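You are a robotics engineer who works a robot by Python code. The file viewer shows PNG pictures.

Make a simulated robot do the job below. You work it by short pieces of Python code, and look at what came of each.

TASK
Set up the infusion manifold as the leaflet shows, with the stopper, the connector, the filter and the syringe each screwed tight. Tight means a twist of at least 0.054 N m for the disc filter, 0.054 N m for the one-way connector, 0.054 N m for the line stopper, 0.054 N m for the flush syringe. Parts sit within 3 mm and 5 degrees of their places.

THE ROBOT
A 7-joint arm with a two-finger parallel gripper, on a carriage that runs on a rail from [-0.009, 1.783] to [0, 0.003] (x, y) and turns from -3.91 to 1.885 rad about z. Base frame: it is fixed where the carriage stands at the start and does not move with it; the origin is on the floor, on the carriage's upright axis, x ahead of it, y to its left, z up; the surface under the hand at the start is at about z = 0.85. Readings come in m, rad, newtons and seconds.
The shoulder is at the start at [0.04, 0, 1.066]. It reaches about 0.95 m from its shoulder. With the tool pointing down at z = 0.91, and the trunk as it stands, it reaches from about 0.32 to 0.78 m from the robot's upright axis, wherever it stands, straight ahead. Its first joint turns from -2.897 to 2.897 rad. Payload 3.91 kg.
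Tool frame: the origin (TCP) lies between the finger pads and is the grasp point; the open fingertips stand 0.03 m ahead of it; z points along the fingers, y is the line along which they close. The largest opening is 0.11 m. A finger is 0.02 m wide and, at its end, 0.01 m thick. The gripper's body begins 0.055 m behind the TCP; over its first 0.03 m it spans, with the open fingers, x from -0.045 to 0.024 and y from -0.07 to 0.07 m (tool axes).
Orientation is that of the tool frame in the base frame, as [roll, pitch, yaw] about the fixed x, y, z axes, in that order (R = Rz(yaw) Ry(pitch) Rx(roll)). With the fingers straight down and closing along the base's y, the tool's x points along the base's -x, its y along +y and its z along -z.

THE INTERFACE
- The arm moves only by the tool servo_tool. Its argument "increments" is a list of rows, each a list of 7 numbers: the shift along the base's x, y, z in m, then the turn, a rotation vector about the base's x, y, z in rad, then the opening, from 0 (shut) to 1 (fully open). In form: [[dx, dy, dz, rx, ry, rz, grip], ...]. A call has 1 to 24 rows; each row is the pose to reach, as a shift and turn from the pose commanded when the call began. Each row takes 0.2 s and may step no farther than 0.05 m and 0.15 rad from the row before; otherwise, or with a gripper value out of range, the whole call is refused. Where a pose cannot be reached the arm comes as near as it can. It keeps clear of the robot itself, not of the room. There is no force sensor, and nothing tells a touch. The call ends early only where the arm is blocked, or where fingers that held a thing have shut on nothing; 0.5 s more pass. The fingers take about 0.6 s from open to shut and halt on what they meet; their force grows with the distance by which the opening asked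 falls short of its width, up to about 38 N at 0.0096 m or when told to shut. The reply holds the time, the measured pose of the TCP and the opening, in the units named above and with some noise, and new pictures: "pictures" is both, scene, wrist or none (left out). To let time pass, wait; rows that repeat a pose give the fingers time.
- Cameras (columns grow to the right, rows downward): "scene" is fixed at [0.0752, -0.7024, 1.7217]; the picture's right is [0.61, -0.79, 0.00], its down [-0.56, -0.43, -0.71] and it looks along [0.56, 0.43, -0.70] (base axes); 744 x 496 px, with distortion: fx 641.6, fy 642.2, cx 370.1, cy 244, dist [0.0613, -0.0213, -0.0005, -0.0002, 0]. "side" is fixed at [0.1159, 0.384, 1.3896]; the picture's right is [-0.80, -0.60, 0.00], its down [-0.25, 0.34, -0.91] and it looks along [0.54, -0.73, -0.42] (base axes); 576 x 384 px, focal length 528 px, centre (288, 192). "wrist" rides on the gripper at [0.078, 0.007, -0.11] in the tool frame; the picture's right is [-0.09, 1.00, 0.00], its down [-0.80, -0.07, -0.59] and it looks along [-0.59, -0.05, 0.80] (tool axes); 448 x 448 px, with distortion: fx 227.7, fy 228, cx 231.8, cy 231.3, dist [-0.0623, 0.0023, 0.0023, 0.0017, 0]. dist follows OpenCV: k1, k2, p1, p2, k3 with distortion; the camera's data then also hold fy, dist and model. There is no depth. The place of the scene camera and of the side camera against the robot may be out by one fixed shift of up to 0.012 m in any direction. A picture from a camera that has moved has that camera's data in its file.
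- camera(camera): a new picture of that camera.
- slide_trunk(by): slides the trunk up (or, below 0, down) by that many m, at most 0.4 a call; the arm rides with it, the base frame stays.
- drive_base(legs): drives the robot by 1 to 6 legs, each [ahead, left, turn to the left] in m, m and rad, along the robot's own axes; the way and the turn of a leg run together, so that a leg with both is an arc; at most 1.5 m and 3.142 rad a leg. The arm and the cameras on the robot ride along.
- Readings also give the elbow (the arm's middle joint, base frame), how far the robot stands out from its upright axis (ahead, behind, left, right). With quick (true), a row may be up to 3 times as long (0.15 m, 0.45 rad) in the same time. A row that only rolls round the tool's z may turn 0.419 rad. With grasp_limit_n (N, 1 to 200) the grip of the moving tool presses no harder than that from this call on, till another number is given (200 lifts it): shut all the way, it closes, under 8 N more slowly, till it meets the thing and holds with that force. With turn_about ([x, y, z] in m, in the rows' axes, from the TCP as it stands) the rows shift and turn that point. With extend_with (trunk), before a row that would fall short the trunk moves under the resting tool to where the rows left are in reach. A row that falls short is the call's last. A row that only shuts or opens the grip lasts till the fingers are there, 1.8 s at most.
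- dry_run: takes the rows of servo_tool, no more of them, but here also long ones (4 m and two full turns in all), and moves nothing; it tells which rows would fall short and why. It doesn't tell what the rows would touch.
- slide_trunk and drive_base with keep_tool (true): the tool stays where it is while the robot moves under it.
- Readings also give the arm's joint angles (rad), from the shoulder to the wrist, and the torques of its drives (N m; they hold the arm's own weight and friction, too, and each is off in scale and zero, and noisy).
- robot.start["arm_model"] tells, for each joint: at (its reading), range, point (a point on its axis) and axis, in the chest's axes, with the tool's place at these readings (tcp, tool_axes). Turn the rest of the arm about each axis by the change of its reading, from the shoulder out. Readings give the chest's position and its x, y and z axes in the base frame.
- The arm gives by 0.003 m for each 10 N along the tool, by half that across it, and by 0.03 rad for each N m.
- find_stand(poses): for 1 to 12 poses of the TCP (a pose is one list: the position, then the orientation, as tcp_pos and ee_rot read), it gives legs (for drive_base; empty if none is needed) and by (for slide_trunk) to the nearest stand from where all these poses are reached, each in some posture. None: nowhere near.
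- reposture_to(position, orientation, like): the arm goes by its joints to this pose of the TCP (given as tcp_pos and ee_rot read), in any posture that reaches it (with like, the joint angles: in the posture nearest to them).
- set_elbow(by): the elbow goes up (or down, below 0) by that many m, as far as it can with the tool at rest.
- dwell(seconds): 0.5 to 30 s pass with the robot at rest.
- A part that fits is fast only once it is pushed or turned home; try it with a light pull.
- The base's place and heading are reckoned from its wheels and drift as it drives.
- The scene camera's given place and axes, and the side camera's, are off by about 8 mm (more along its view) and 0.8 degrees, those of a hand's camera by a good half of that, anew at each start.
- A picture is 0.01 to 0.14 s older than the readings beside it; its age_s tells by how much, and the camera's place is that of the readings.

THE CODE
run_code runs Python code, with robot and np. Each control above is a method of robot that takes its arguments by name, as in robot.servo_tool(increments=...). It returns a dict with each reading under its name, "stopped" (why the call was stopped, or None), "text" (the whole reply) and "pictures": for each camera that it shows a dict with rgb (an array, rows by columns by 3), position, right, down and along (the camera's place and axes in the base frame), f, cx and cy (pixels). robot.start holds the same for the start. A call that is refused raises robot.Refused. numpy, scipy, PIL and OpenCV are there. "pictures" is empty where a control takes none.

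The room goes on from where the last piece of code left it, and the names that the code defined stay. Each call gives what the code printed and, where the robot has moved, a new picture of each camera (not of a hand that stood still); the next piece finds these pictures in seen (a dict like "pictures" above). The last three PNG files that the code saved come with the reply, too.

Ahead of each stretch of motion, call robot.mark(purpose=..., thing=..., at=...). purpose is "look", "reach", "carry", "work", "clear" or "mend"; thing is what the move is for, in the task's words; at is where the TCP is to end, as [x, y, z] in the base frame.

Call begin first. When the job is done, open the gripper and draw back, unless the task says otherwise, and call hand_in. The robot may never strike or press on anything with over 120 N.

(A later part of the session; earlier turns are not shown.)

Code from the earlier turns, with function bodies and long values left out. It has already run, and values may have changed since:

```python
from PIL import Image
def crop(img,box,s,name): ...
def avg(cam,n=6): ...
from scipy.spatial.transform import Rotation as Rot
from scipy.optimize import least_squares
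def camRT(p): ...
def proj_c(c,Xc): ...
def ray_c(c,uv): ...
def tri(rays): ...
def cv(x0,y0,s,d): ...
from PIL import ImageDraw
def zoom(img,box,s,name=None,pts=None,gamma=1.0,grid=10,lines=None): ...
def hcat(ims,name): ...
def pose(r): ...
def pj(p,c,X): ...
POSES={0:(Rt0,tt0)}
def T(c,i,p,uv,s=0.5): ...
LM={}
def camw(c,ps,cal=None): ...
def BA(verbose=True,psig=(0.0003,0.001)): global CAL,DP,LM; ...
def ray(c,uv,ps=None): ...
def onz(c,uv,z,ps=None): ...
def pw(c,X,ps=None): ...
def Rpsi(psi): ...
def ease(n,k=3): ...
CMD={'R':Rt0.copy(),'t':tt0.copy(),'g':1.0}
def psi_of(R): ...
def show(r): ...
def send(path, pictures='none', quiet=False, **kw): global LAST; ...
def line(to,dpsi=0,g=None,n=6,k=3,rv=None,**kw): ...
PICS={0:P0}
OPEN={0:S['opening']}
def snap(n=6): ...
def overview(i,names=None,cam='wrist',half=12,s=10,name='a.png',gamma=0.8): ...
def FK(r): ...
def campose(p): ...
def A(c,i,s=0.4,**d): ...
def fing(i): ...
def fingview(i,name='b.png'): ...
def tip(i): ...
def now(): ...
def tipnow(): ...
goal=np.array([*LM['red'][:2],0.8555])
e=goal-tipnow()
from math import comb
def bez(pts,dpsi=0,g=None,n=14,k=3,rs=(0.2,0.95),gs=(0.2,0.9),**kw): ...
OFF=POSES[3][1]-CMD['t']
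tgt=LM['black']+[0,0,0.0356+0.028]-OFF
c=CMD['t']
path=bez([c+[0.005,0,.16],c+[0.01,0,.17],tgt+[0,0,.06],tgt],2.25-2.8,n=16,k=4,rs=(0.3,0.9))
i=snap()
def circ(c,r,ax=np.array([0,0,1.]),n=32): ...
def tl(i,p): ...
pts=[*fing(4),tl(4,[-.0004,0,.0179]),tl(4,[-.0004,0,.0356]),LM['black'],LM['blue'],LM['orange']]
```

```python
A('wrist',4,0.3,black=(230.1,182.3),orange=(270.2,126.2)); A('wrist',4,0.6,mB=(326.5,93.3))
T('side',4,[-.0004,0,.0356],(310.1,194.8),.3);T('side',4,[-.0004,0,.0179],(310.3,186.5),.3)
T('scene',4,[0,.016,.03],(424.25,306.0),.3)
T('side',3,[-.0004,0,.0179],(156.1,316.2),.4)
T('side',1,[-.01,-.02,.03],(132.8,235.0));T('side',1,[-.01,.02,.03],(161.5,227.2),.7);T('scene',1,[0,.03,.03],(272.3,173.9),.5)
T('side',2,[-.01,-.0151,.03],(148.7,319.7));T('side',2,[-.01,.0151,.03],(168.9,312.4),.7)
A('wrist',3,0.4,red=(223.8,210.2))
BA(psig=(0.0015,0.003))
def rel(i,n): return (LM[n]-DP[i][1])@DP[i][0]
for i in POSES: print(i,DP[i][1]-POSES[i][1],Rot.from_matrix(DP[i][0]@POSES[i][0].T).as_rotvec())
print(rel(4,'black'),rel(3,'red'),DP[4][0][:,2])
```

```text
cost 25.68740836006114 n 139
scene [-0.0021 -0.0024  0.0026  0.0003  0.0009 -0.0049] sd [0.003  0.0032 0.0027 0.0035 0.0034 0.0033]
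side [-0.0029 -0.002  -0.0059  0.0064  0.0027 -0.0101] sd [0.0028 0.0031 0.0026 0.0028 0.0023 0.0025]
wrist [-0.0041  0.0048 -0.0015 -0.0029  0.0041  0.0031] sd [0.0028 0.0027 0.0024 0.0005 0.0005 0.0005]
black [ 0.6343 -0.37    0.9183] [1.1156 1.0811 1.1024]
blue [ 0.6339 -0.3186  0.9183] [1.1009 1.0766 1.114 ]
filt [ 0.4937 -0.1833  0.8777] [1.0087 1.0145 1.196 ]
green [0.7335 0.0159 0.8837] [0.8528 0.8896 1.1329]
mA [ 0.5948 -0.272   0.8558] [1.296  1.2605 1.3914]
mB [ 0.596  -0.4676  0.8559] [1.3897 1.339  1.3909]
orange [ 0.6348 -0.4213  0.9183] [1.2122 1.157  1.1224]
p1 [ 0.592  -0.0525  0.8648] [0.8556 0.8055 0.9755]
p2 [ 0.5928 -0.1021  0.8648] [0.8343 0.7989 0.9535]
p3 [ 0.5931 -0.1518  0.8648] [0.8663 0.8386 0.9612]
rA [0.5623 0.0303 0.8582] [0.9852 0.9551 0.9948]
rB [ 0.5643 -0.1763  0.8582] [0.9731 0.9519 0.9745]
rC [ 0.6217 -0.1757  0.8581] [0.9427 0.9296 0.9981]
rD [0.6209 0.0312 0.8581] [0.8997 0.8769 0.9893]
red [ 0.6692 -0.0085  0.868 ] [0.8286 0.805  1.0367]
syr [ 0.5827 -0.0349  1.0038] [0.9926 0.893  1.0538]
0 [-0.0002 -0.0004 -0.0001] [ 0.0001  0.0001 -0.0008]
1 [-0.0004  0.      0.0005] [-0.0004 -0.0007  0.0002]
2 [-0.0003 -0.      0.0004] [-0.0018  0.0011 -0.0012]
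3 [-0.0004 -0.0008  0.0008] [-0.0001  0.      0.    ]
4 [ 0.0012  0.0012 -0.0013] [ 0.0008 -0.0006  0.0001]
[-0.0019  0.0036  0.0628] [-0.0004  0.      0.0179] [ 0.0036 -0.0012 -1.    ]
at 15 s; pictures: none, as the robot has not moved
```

```python
HELD=np.array([-.0004,0,.0356])
def heldw(i): return DP[i][0]@HELD+DP[i][1]
d=LM['black']+[0,0,.004]-heldw(4); print(d)
line(CMD['t']+d,n=4,k=2)
i=snap()
def carry_over(i,j):
    dR=DP[j][0]@POSES[j][0].T
    DP[i]=(dR@POSES[i][0],POSES[i][1]+DP[j][1]-POSES[j][1])
carry_over(5,4); print(LM['black']-heldw(5))
def portview(i,port,top=0.0179,r=0.006,names=('blue','black','orange'),hw=32):
    R,t=DP[i];ax=R[:,2]
    L=[circ(LM[n],.0035) for n in names]+[circ(heldw(i),r,ax)]
    if top is not None: L.append(circ(R@[HELD[0],HELD[1],top]+t,r,ax))
    h=OPEN[i]/2
    F=np.array([[sx*0.01,sy*(h+o),0.03] for sy in(-1,1) for sx in(-1,1) for o in(0,0.01)])@R.T+t
    ims=[]
    for c,hh,s in(('side',22,16),('scene',25,14)):
        u,v=np.round(pw(c,LM[port]+[0,0,.008])).astype(int)
        ims.append(zoom(PICS[i][c]['rgb'],(u-hh,v-hh,u+hh,v+hh),s,gamma=.7,grid=5,pts=pw(c,[*F,*[l[:-1].mean(0) for l in L]])))
    hcat(ims,'a.png')
    ims=[]
    for n in names:
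        u,v=np.round(pw('wrist',LM[n],DP[i])).astype(int);hh=hw if n==port else 16
        if v>262 or min(u,v)<0: continue
        ims.append(zoom(PICS[i]['wrist']['rgb'],(u-hh,v-hh,u+hh,v+hh),12,gamma=.8,grid=5,lines=[pw('wrist',l,DP[i]) for l in L]))
        print(n,pw('wrist',LM[n],DP[i]))
    hcat(ims,'b.png')
portview(5,'black')
```

```text
[-0.0037 -0.0011 -0.0232]
t 16.2 tcp [ 0.631  -0.3714  0.9594] psi 2.250 tilt [ 0.0025 -0.0057] open 0.0121 j [0.646, 1.023, 0.209, 0.855, -0.19, 1.272, -2.731] tq [0.9, -28.85, 0.76, -8.12, 0.07, -0.11, -0.09] stop None
snap 5 [ 0.6332 -0.3715  0.9583] psi 2.2510 tilt [ 0.0038 -0.0048] vs reading [ 0.0022 -0.0001 -0.0011]
[-0.      0.0001 -0.0032]
blue [191.0695 241.9121]
black [224.5486 195.2056]
orange [269.8798 132.7166]
at 16 s; pictures: scene, wrist, side, a.png, b.png
```

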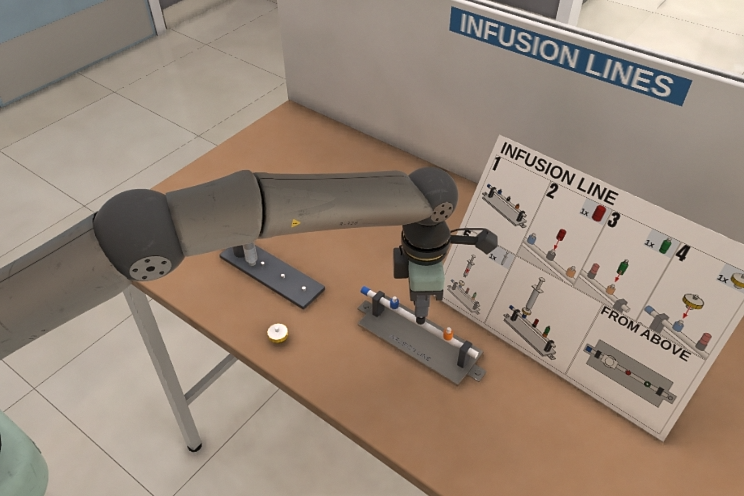

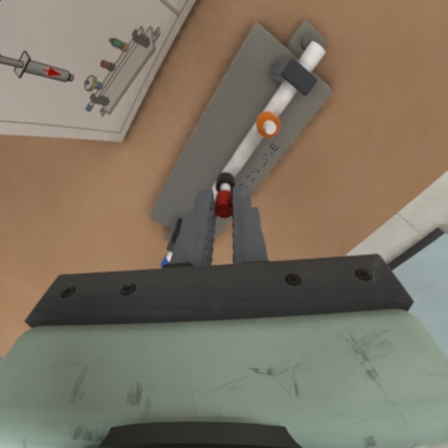

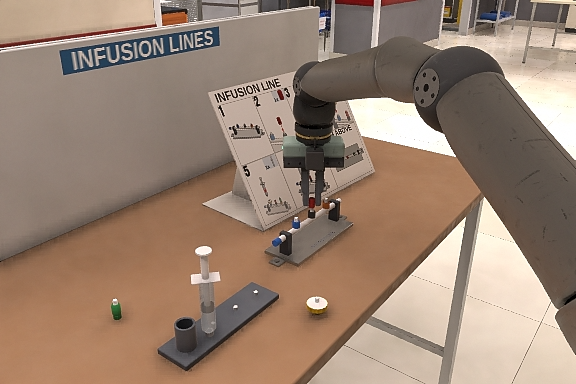

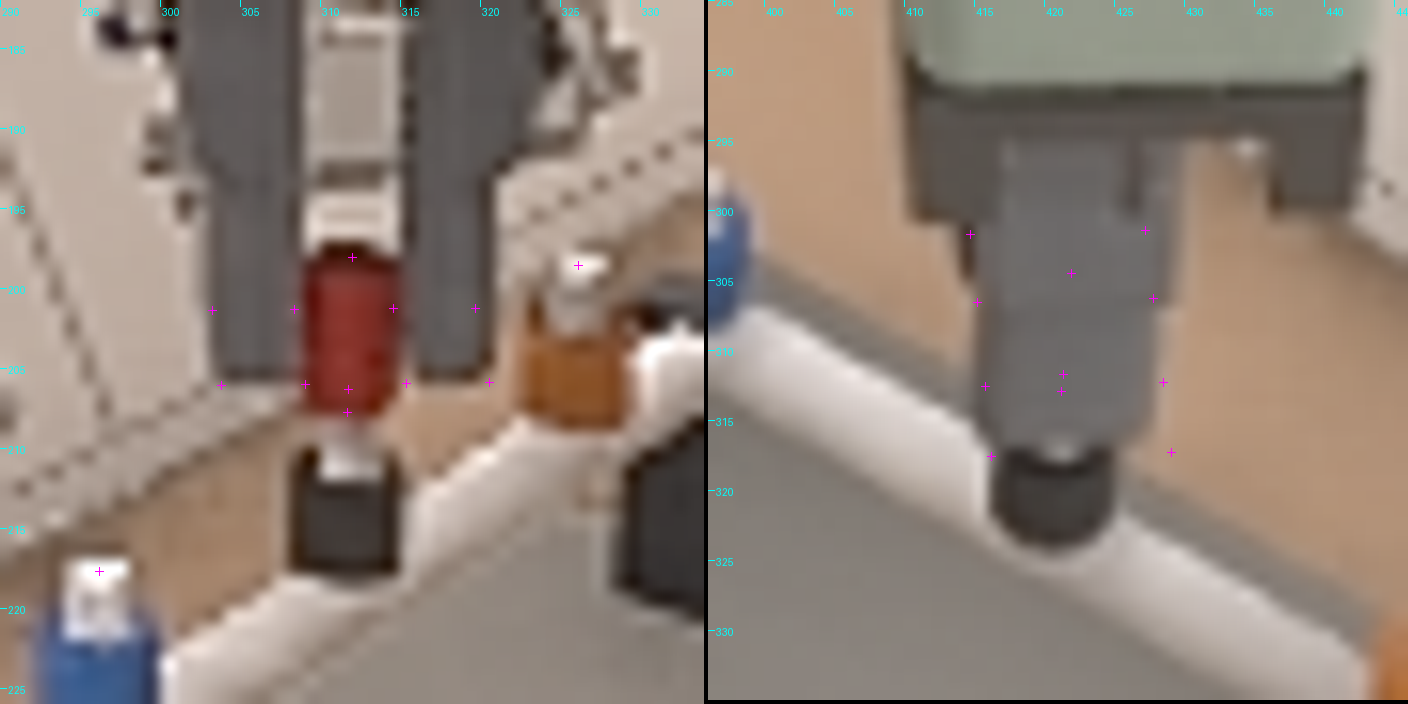

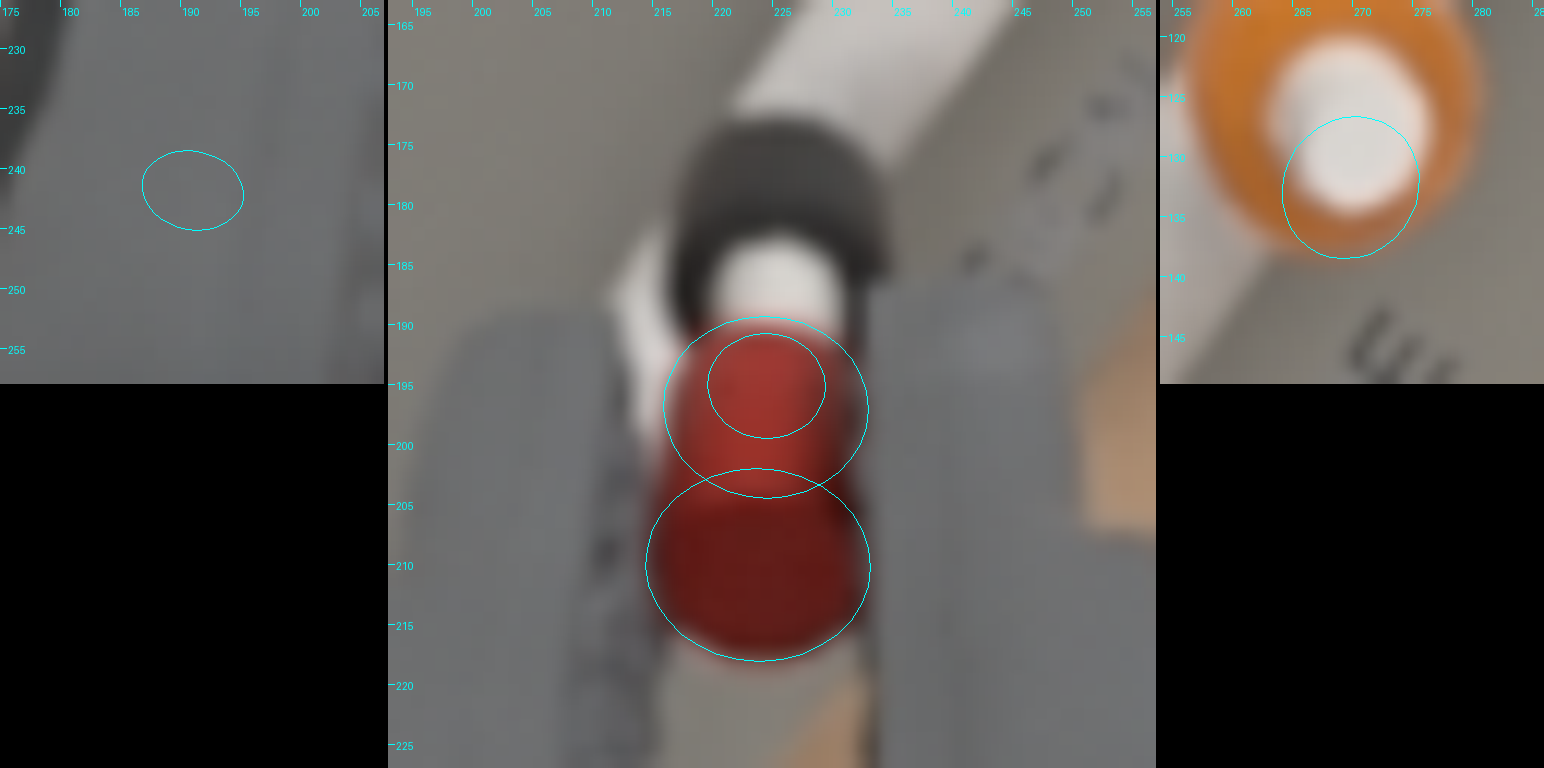

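```python
from scipy.ndimage import map_coordinates, gaussian_filter
from scipy.optimize import minimize
def samp(img,uv):
    return np.stack([map_coordinates(img[...,k],[uv[...,1]-.5,uv[...,0]-.5],order=1,mode='nearest') for k in range(3)],-1)
def track(X,j,i,rad=0.005,c='wrist',uvj=None,srch=7):
    g=np.linspace(-rad,rad,25);G=np.array([[a,b,0] for a in g for b in g if a*a+b*b<=rad*rad])
    uj=pw(c,X+G,DP[j]);u0=pw(c,X,DP[j])
    if uvj is not None: uj=uj+np.array(uvj)-u0
    Tm=samp(PICS[j][c]['rgb'],uj);Tm=Tm-Tm.mean(0);Tm/=np.linalg.norm(Tm)
    ui=pw(c,X+G,DP[i]);img=PICS[i][c]['rgb']
    def f(d):
        B=samp(img,ui+d);B=B-B.mean(0);return -(B*Tm).sum()/(np.linalg.norm(B)+1e-9)
    d=min(((a,b) for a in range(-srch,srch+1) for b in range(-srch,srch+1)),key=lambda d:f(np.array(d)))
    d=np.array(d,float)
    s=minimize(f,d,method='Nelder-Mead',options=dict(initial_simplex=[d,d+[.5,0],d+[0,.5]],xatol=.01))
    return pw(c,X,DP[i])+s.x,-s.fun,s.x
REF={}
for n,uv,z in [('mC',(257.5,32.3),.8559),('mD',(157.5,208),.8559),('lf',(136,137.5),.851),('tab',(300.3,29.5),.853)]:
    LM[n]=onz('wrist',uv,z,DP[4]);A('wrist',4,0.3,**{n:uv});REF[n]=(4,uv)
REF['orange']=(4,(270.2,126.2));REF['mB']=(4,(326.5,93.3))
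def autotrack(i,names,thr=.9,add=True):
    for n in names:
        j,uv=REF[n];u,q,d=track(LM[n],j,i,uvj=uv,rad=.005 if n in('orange','black','blue') else .009)
        print(n,u,'q %.3f'%q,d)
        if q>thr and add: A('wrist',i,0.3,**{n:u})
autotrack(5,['mB','mC','mD','lf','tab']);autotrack(5,['orange'],add=False)
A('wrist',5,.3,orange=(270.9,128.6))
T('scene',5,[0,.016,.03],(421.3,317.2),.4);T('side',5,HELD,(311.7,206.8),.3);T('side',5,[-.0004,0,.0179],(311.9,198.4),.3)
def BA2(): BA(False,psig=(0.002,0.004))
BA2(); print(LM['black'],LM['black']-heldw(5),rel(5,'black'),DP[5][0][:,2]); portview(5,'black')
```

```text
mB [333.5174  91.497 ] q 0.981 [ 1.4298 -3.4162]
mC [256.4768  21.7388] q 0.980 [ 0.9284 -4.7198]
mD [148.5301 216.4165] q 0.994 [ 0.4163 -2.1618]
lf [122.4269 140.8463] q 0.992 [-0.4485 -2.4341]
tab [304.999   19.1517] q 0.989 [ 1.3939 -4.377 ]
orange [271.1237 128.521 ] q 0.994 [ 1.2439 -4.1956]
[ 0.6343 -0.3707  0.9184] [ 0.0009 -0.002  -0.0034] [0.0017 0.0006 0.039 ] [ 0.0049 -0.0032 -1.    ]
blue [191.3264 239.563 ]
black [225.1044 192.1473]
orange [270.9059 128.641 ]
at 16 s; pictures: a.png, b.png
```

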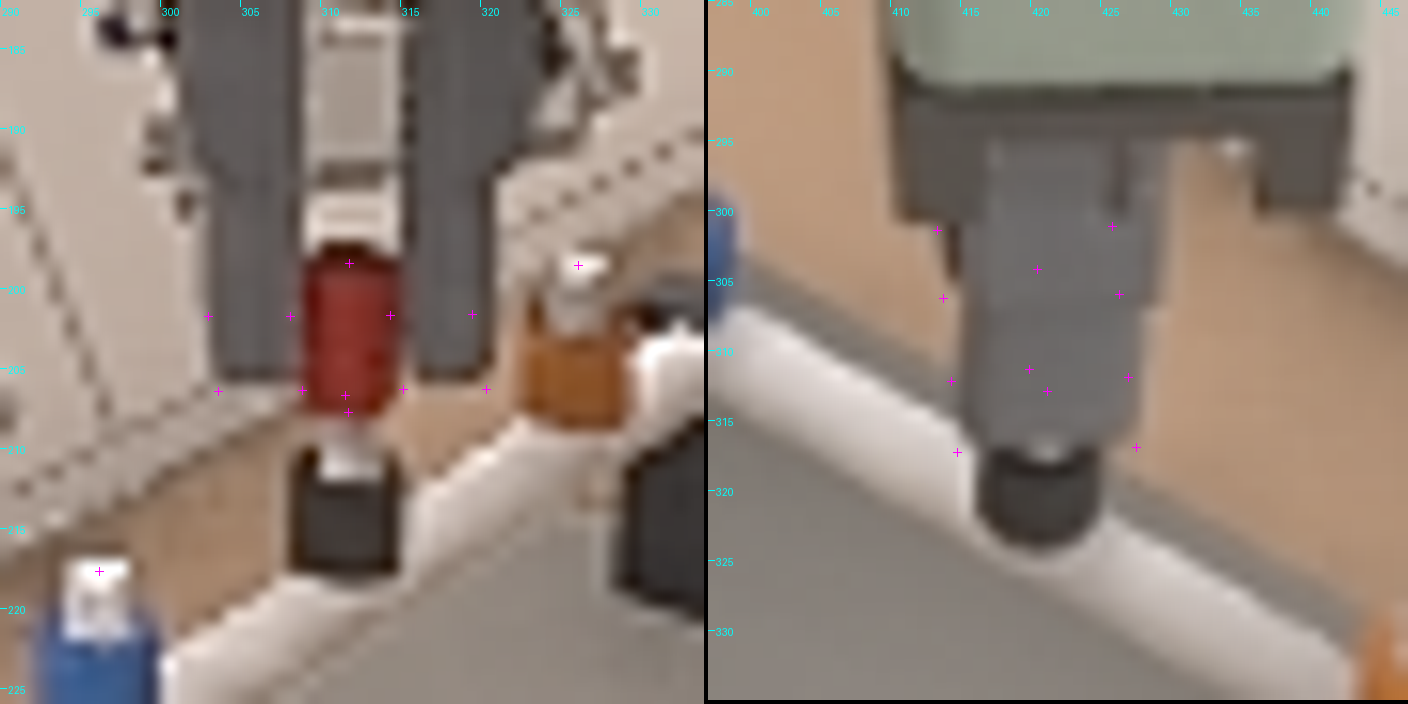

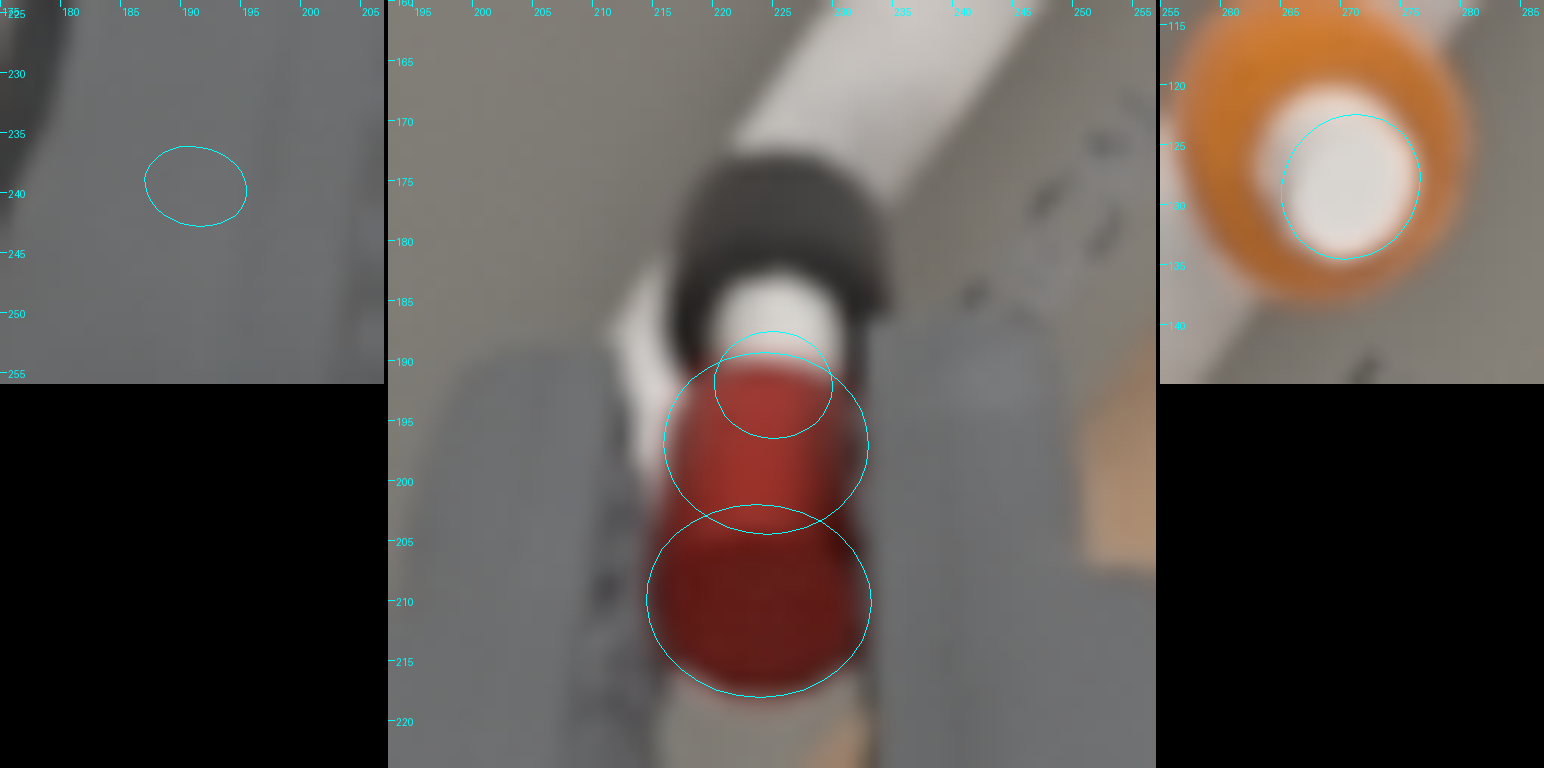

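```python
def locate(i,j,names,verbose=False,thr=.9):
    carry_over(i,j); R0,t0=DP[i]
    for it in range(2):
        ob=[]
        for n in names:
            u0=pw('wrist',LM[n],DP[i])
            if min(u0)<8 or u0[0]>440 or u0[1]>255: continue
            u,q,d=track(LM[n],j,i,rad=.005 if n in('orange','black','blue') else .009,srch=7 if it==0 else 1)
            if verbose and it==1: print(n,u,'q %.3f'%q,d)
            if q>thr: ob.append((n,u))
        def ps(x): return Rot.from_rotvec(x[:3]).as_matrix()@R0,t0+x[3:]
        s=least_squares(lambda x:np.r_[np.concatenate([(pw('wrist',LM[n],ps(x))-u)/.2 for n,u in ob]),x[:3]/.004,x[3:]/.002],np.zeros(6),x_scale=.001,loss='soft_l1')
        DP[i]=ps(s.x)
    print('locate',i,len(ob),'corr',s.x,'rms',np.sqrt(np.mean(s.fun[:-6]**2))*.2)
    return ob
MN=['mB','mC','mD','lf','tab','orange']
line(CMD['t']+LM['black']+[0,0,.0015]-heldw(5),n=2,k=1)
i=snap(4); locate(i,5,MN,True); print(LM['black']-heldw(i),rel(i,'black')); portview(i,'black')
```

```text
t 17.1 tcp [ 0.6314 -0.3736  0.9563] psi 2.252 tilt [ 0.0025 -0.0057] open 0.0121 j [0.646, 1.035, 0.209, 0.84, -0.19, 1.278, -2.735] tq [1.05, -28.88, 0.67, -8.22, 0.06, -0.11, -0.09] stop None
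snap 6 [ 0.6335 -0.3726  0.9574] psi 2.2511 tilt [ 0.0033 -0.0028] vs reading [0.0021 0.001  0.0011]
mB [333.0308  95.3896] q 0.976 [0.0355 0.0645]
mC [255.558   25.8106] q 0.983 [-0.0117 -0.0336]
mD [147.6118 219.4223] q 0.991 [-0.14    0.0006]
lf [121.4848 144.4344] q 0.997 [0.1098 0.0457]
tab [304.3405  23.0704] q 0.990 [-0.0536 -0.0139]
orange [269.9924 133.7942] q 0.989 [ 0.034  -0.0112]
locate 6 6 corr [-0.0025 -0.0007  0.0005  0.0005 -0.0013 -0.0013] rms 0.060744255542085124
[ 0.0001  0.0005 -0.0011] [-0.0007 -0.0003  0.0367]
blue [190.386  243.7089]
black [224.1224 196.809 ]
orange [269.9655 133.8082]
at 17 s; pictures: scene, wrist, side, a.png, b.png
```

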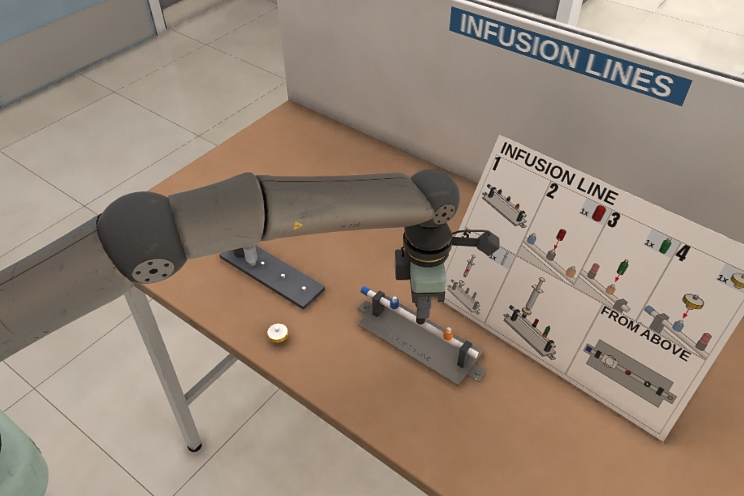

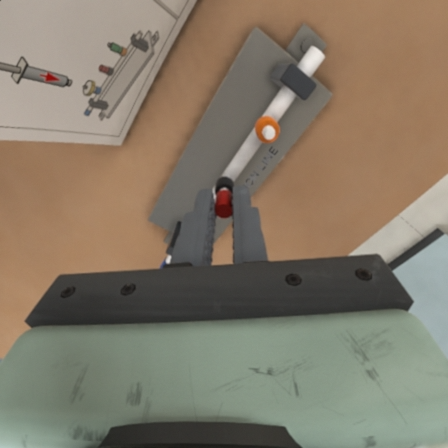

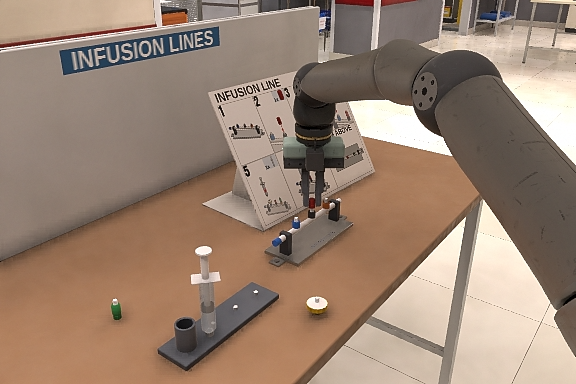

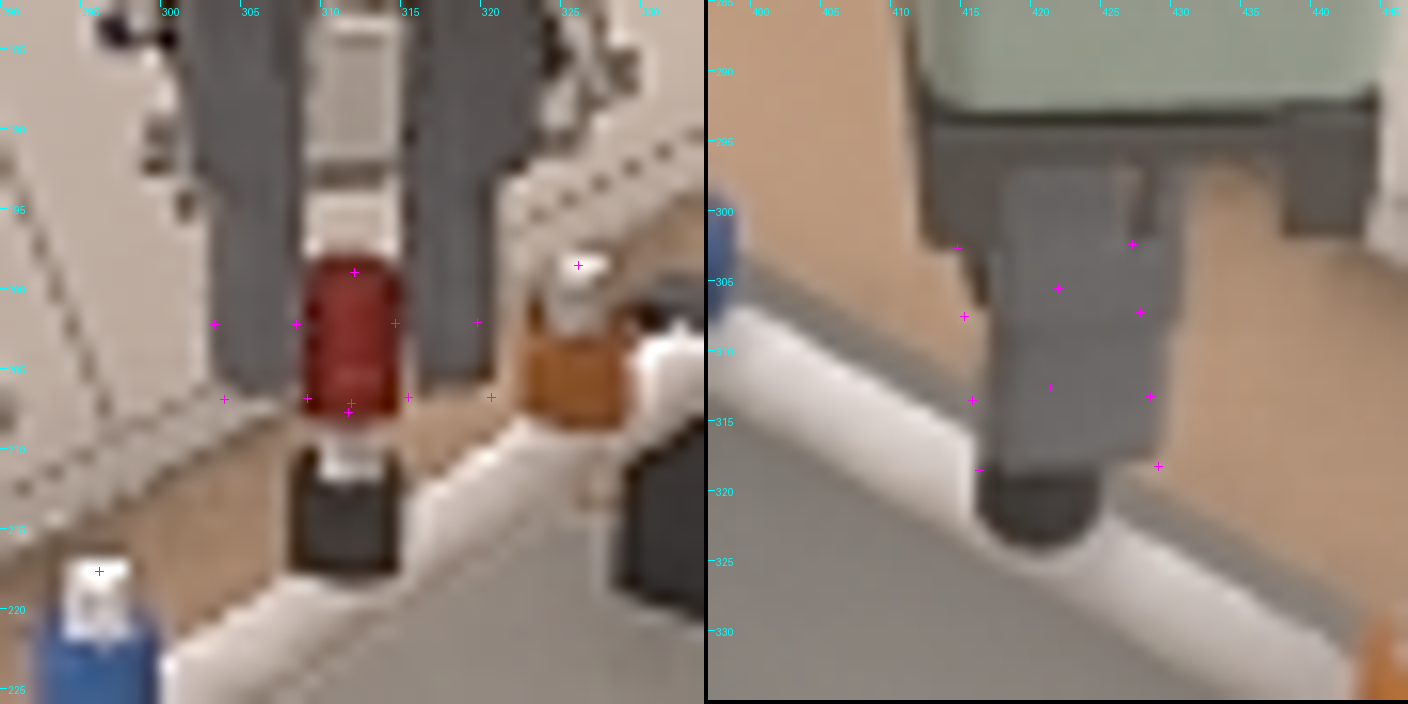

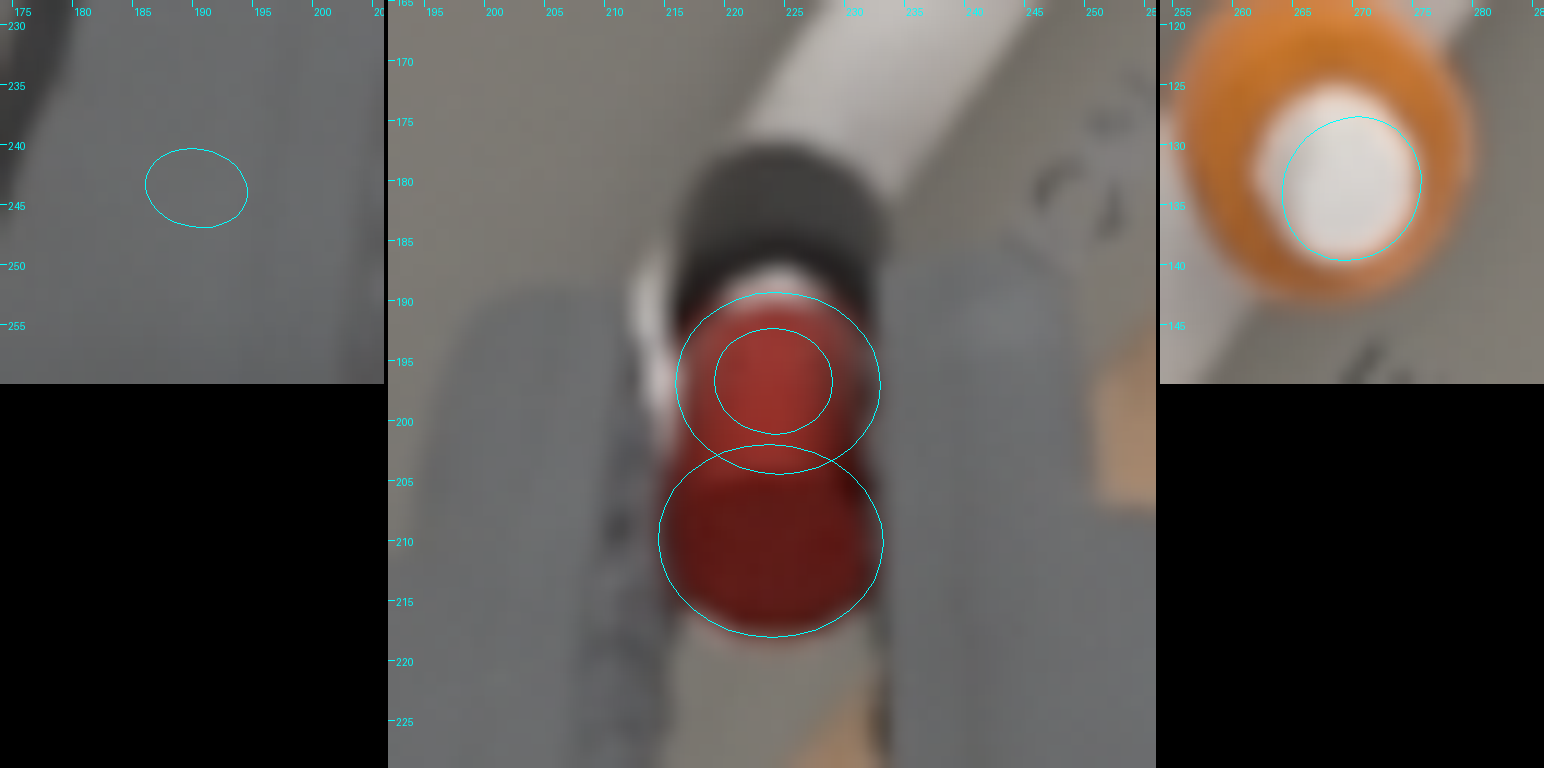

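```python
Z0=CMD['t'][2]-0.0011   # commanded z at which the stopper's foot is level with the port tip
line(CMD['t']+[0.0001,0.0003,-0.0061],n=4,k=1)
i=snap(4); locate(i,5,MN); print(LM['black']-heldw(i),rel(i,'black')); portview(i,'black')
```

```text
t 18.2 tcp [ 0.6321 -0.375   0.9528] psi 2.249 tilt [0.002  0.0016] open 0.0121 j [0.648, 1.042, 0.211, 0.834, -0.187, 1.279, -2.737] tq [1.84, -24.38, 0.1, -6.36, -0.21, 0.05, -0.18] stop None
snap 7 [ 0.6346 -0.3736  0.9539] psi 2.2527 tilt [0.0013 0.0039] vs reading [0.0025 0.0014 0.0011]
locate 7 6 corr [-0.0046 -0.0036 -0.0021 -0.0005 -0.0003 -0.0004] rms 0.10321975557333454
[-0.0001  0.0003  0.0014] [-0.0007 -0.0001  0.0342]
blue [190.2764 245.479 ]
black [224.3221 198.432 ]
orange [270.9139 134.7672]
at 18 s; pictures: scene, wrist, side, a.png, b.png
```

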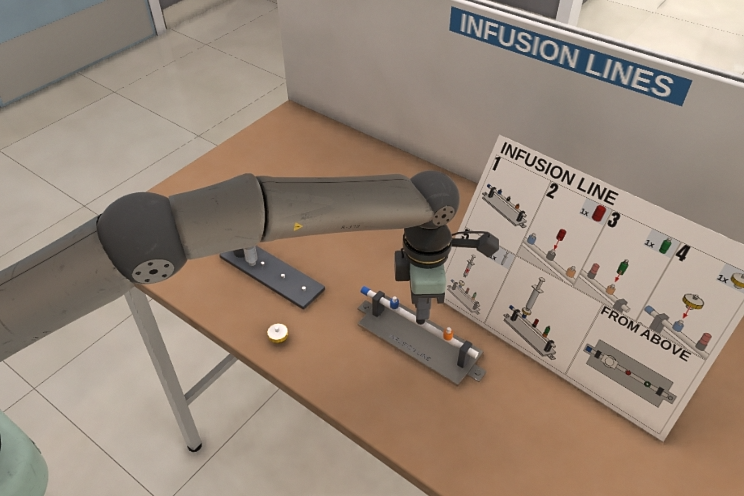

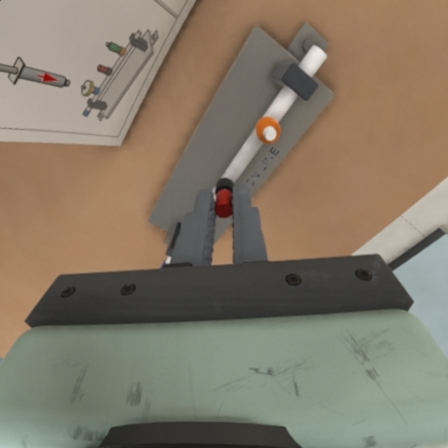

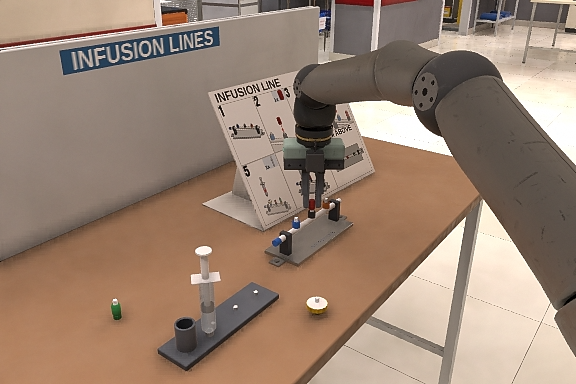

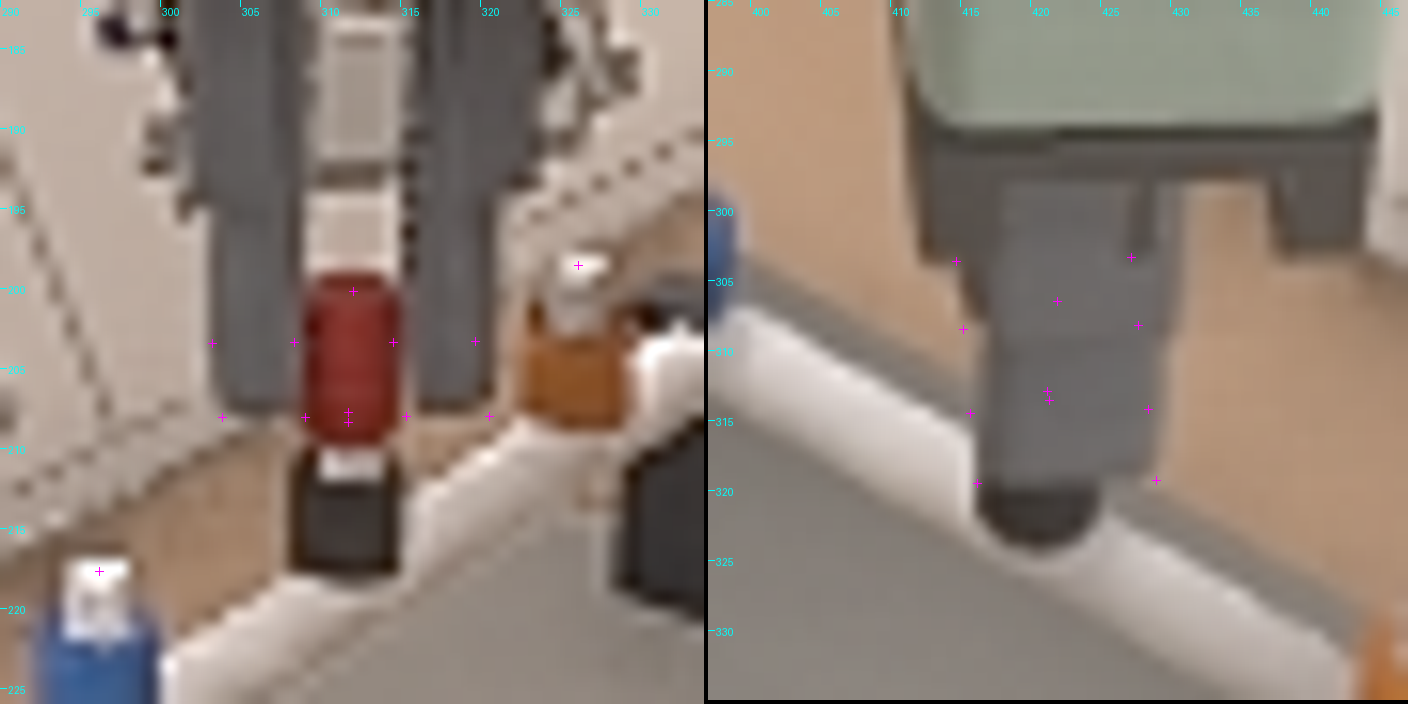

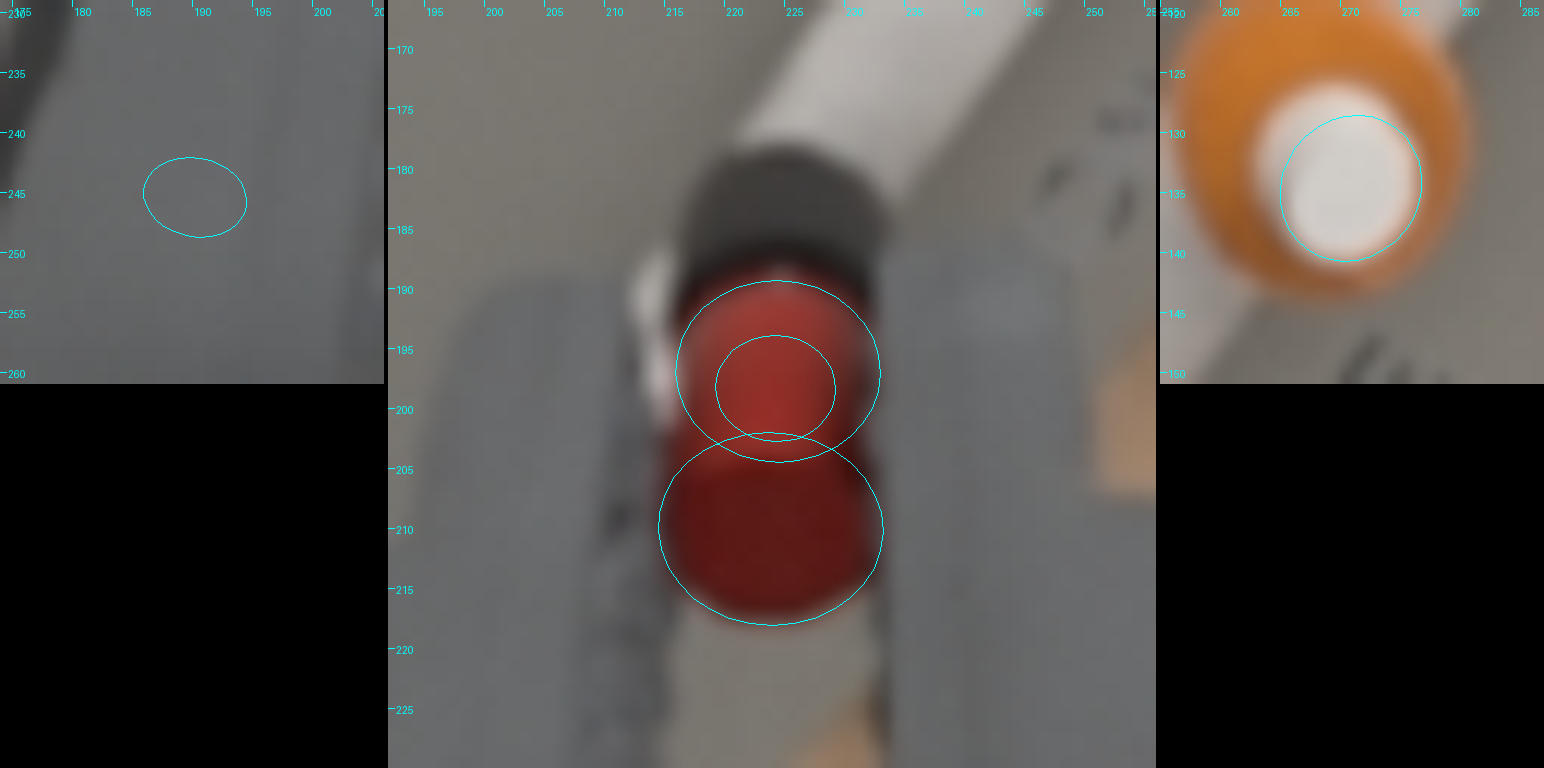

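```python
robot.mark(purpose='work',thing='line stopper',at=[0.633,-0.372,0.949])
def turn(a,dz=0,step=0.2,dxy=(0,0),**kw):
    n=int(np.ceil(abs(a)/(step if dz==0 and not any(dxy) else min(step,.145))-1e-9))
    return line(CMD['t']+[dxy[0],dxy[1],dz],-a,n=n,k=1,**kw)
turn(0.8)
i=snap(4); locate(i,7,MN,True); print(LM['black']-heldw(i),rel(i,'black'))
turn(0.8)
i=snap(4); locate(i,i-1,MN,True); print(LM['black']-heldw(i),rel(i,'black')); portview(i,'black')
```

```text
t 19.3 tcp [ 0.6319 -0.3756  0.9549] psi 1.450 tilt [-0.0002  0.003 ] open 0.0121 j [0.595, 1.035, 0.075, 0.834, -0.063, 1.274, -1.99] tq [1.04, -24.62, -0.94, -6.66, -0.06, -0.21, -0.12] stop None
snap 8 [ 0.6328 -0.3737  0.9528] psi 1.4506 tilt [0.0014 0.0044] vs reading [ 0.0009  0.0019 -0.0021]
mB [250.3404  23.3196] q 0.930 [-0.3385 -0.0624]
mC [144.9964  52.2247] q 0.976 [ 0.5439 -0.4351]
mD [224.8822 255.4801] q 0.801 [9.9733 3.3644]
lf [151.2112 213.973 ] q 0.979 [-0.1504  0.2854]
tab [171.5872   4.9305] q 0.903 [-0.8999 -3.6043]
orange [206.2234 121.1282] q 0.853 [ 1.556  11.1164]
locate 8 4 corr [-0.0136  0.0101  0.0082  0.0037  0.0021  0.0019] rms 1.3119615431903413
[-0.0019 -0.0013  0.0007] [0.0011 0.0017 0.0349]
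t 20.6 tcp [ 0.6302 -0.3736  0.9531] psi 0.650 tilt [ 0.0008 -0.0027] open 0.0121 j [0.538, 1.031, -0.065, 0.843, 0.058, 1.267, -1.237] tq [0.59, -24.76, -0.86, -7.47, 0.16, -0.83, -0.09] stop None
snap 9 [ 0.6325 -0.3734  0.952 ] psi 0.6504 tilt [ 0.0003 -0.0019] vs reading [ 0.0023  0.0002 -0.0011]
mB [140.2345  54.9253] q 0.960 [-0.3085  0.0845]
mC [110.5247 151.4874] q 0.844 [4.4385 0.5147]
mD [278.0599 229.6159] q 0.712 [-6.353  -5.5046]
lf [202.6825 242.8786] q 0.298 [-8.0335 -1.5063]
tab [106.0159 103.945 ] q 0.281 [12.79   -2.8189]
orange [155.1182 157.0141] q 0.899 [ 0.1016 -0.0475]
locate 9 1 corr [ 0.0005  0.0003 -0.0005 -0.0012  0.001  -0.0004] rms 0.007354696737245098
[-0.0006 -0.0023  0.0019] [ 0.0015 -0.0015  0.0338]
blue [280.1094 228.8134]
black [222.0131 196.0307]
orange [152.3849 157.3084]
at 21 s; pictures: scene, wrist, side, a.png, b.png
```

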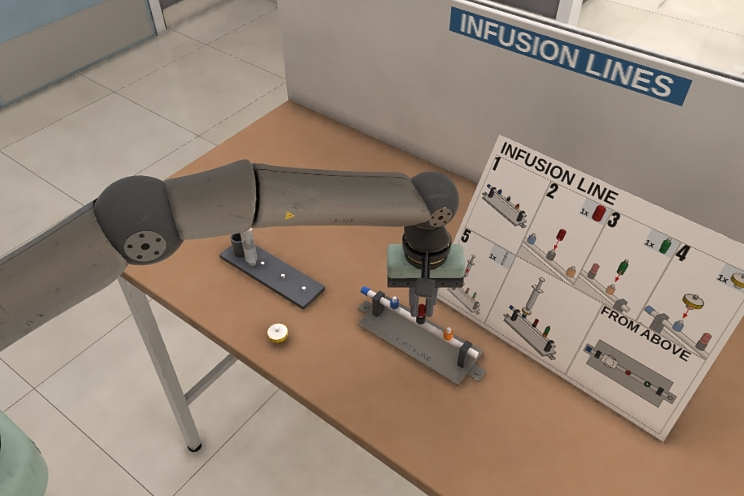

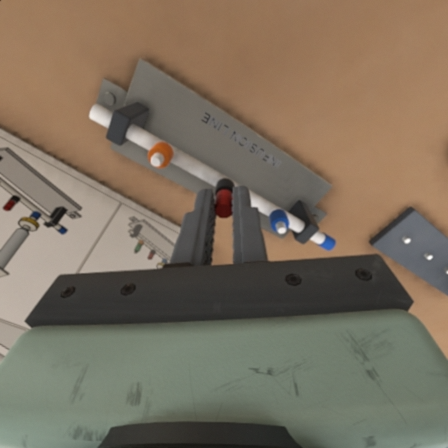

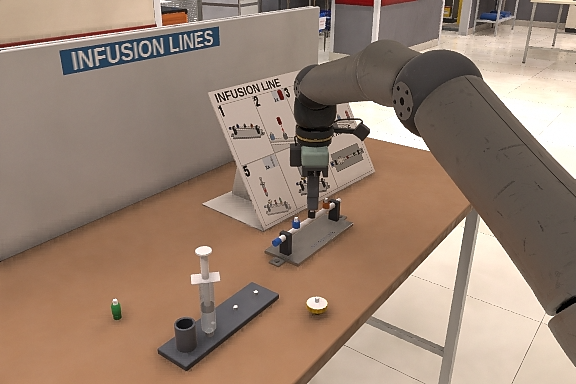

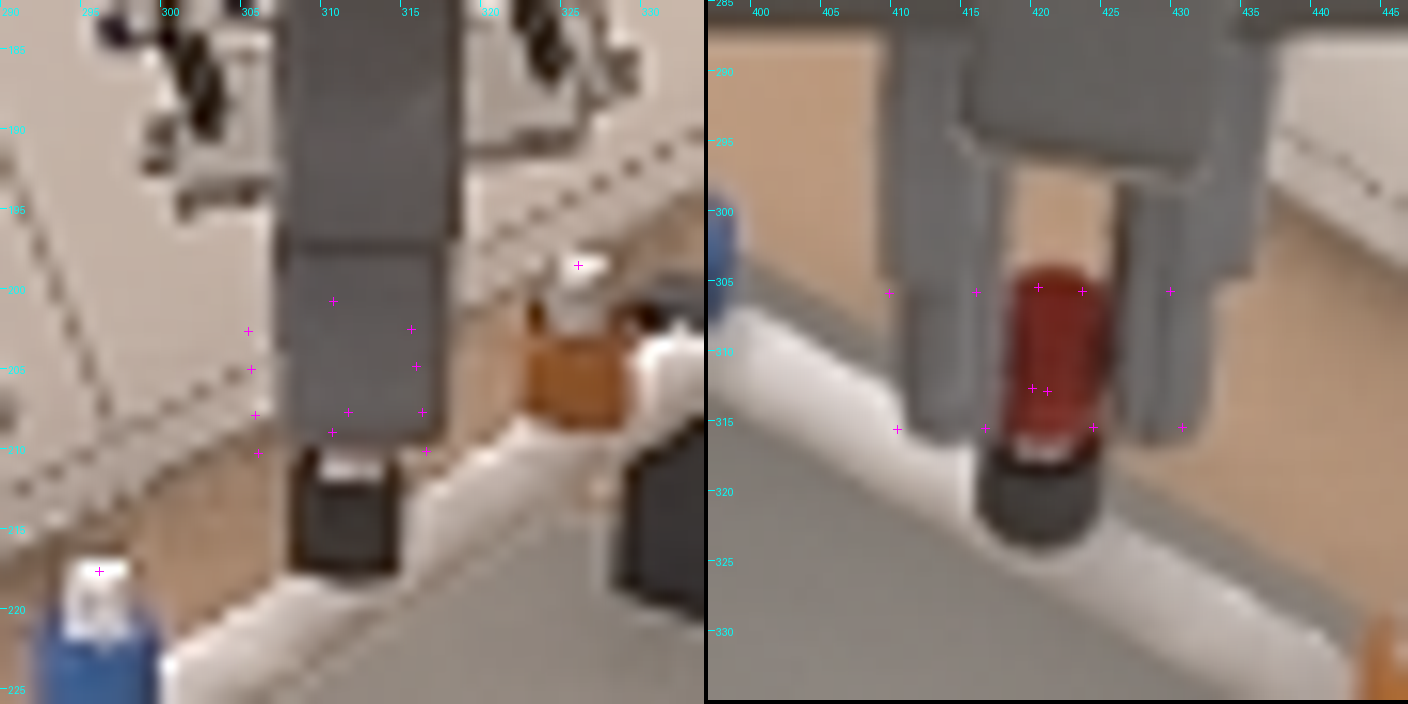

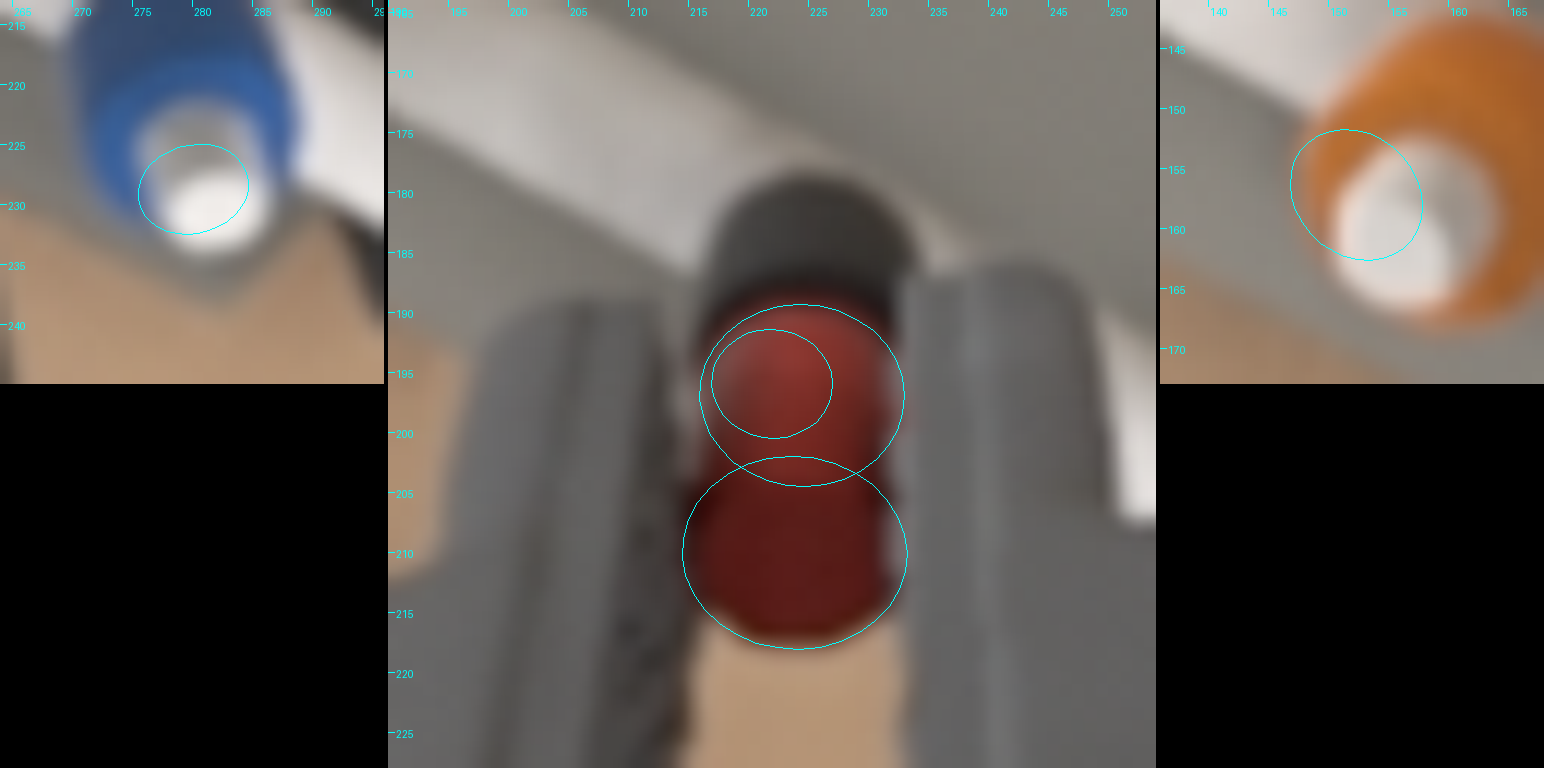

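```python
A('wrist',9,.3,blue=(282.0,230.5),orange=(155.5,161.9))
T('side',9,[0,.016,.03],(312.7,210.0),.4);T('scene',9,[.01,0,.03],(421.7,316.7),.4)
A('wrist',6,.3,mB=(333.03,95.39),mC=(255.56,25.81),mD=(147.6,219.4),lf=(121.48,144.43),tab=(304.34,23.07),orange=(270.0,133.8))
BA2()
for n in MN:
    u,q,d=track(LM[n],6,7,rad=.005 if n=='orange' else .009); A('wrist',7,.3,**{n:u})
BA2()
def overview(i,names=None,cam='wrist',half=12,s=10,name='a.png',gamma=0.8):
    ims=[];img=PICS[i][cam]['rgb'];H,W=img.shape[:2]
    for n in (names or LM):
        uv=pw(cam,LM[n],DP[i])
        if not(3<uv[0]<W-3 and 3<uv[1]<(H-3 if cam!='wrist' else 268)): continue
        u,v=int(round(uv[0])),int(round(uv[1]))
        im=zoom(img,(u-half,v-half,u+half,v+half),s,pts=[uv],grid=5,gamma=gamma); ImageDraw.Draw(im).text((30,2*half*s-14),'%s %.1f %.1f'%(n,*uv),fill=(255,255,0)); ims.append(im)
    w=2*half*s+4;nc=min(5,len(ims));o=Image.new('RGB',(w*nc,w*(-(-len(ims)//nc))))
    for j,im in enumerate(ims):o.paste(im,(w*(j%nc),w*(j//nc)))
    o.save(name)
NN=['blue','orange','mA','mB','mC','mD','lf','tab','p3','p2','rB','rC']
overview(8,NN);overview(9,NN,name='b.png')
for i in(6,7,8,9): print(i,rel(i,'black'))
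```

```text
6 [-0.0008 -0.0003  0.0371]
7 [-0.0008 -0.      0.0347]
8 [-0.0022 -0.001   0.0341]
9 [-0.0011  0.0001  0.0339]
at 21 s; pictures: a.png, b.png
```

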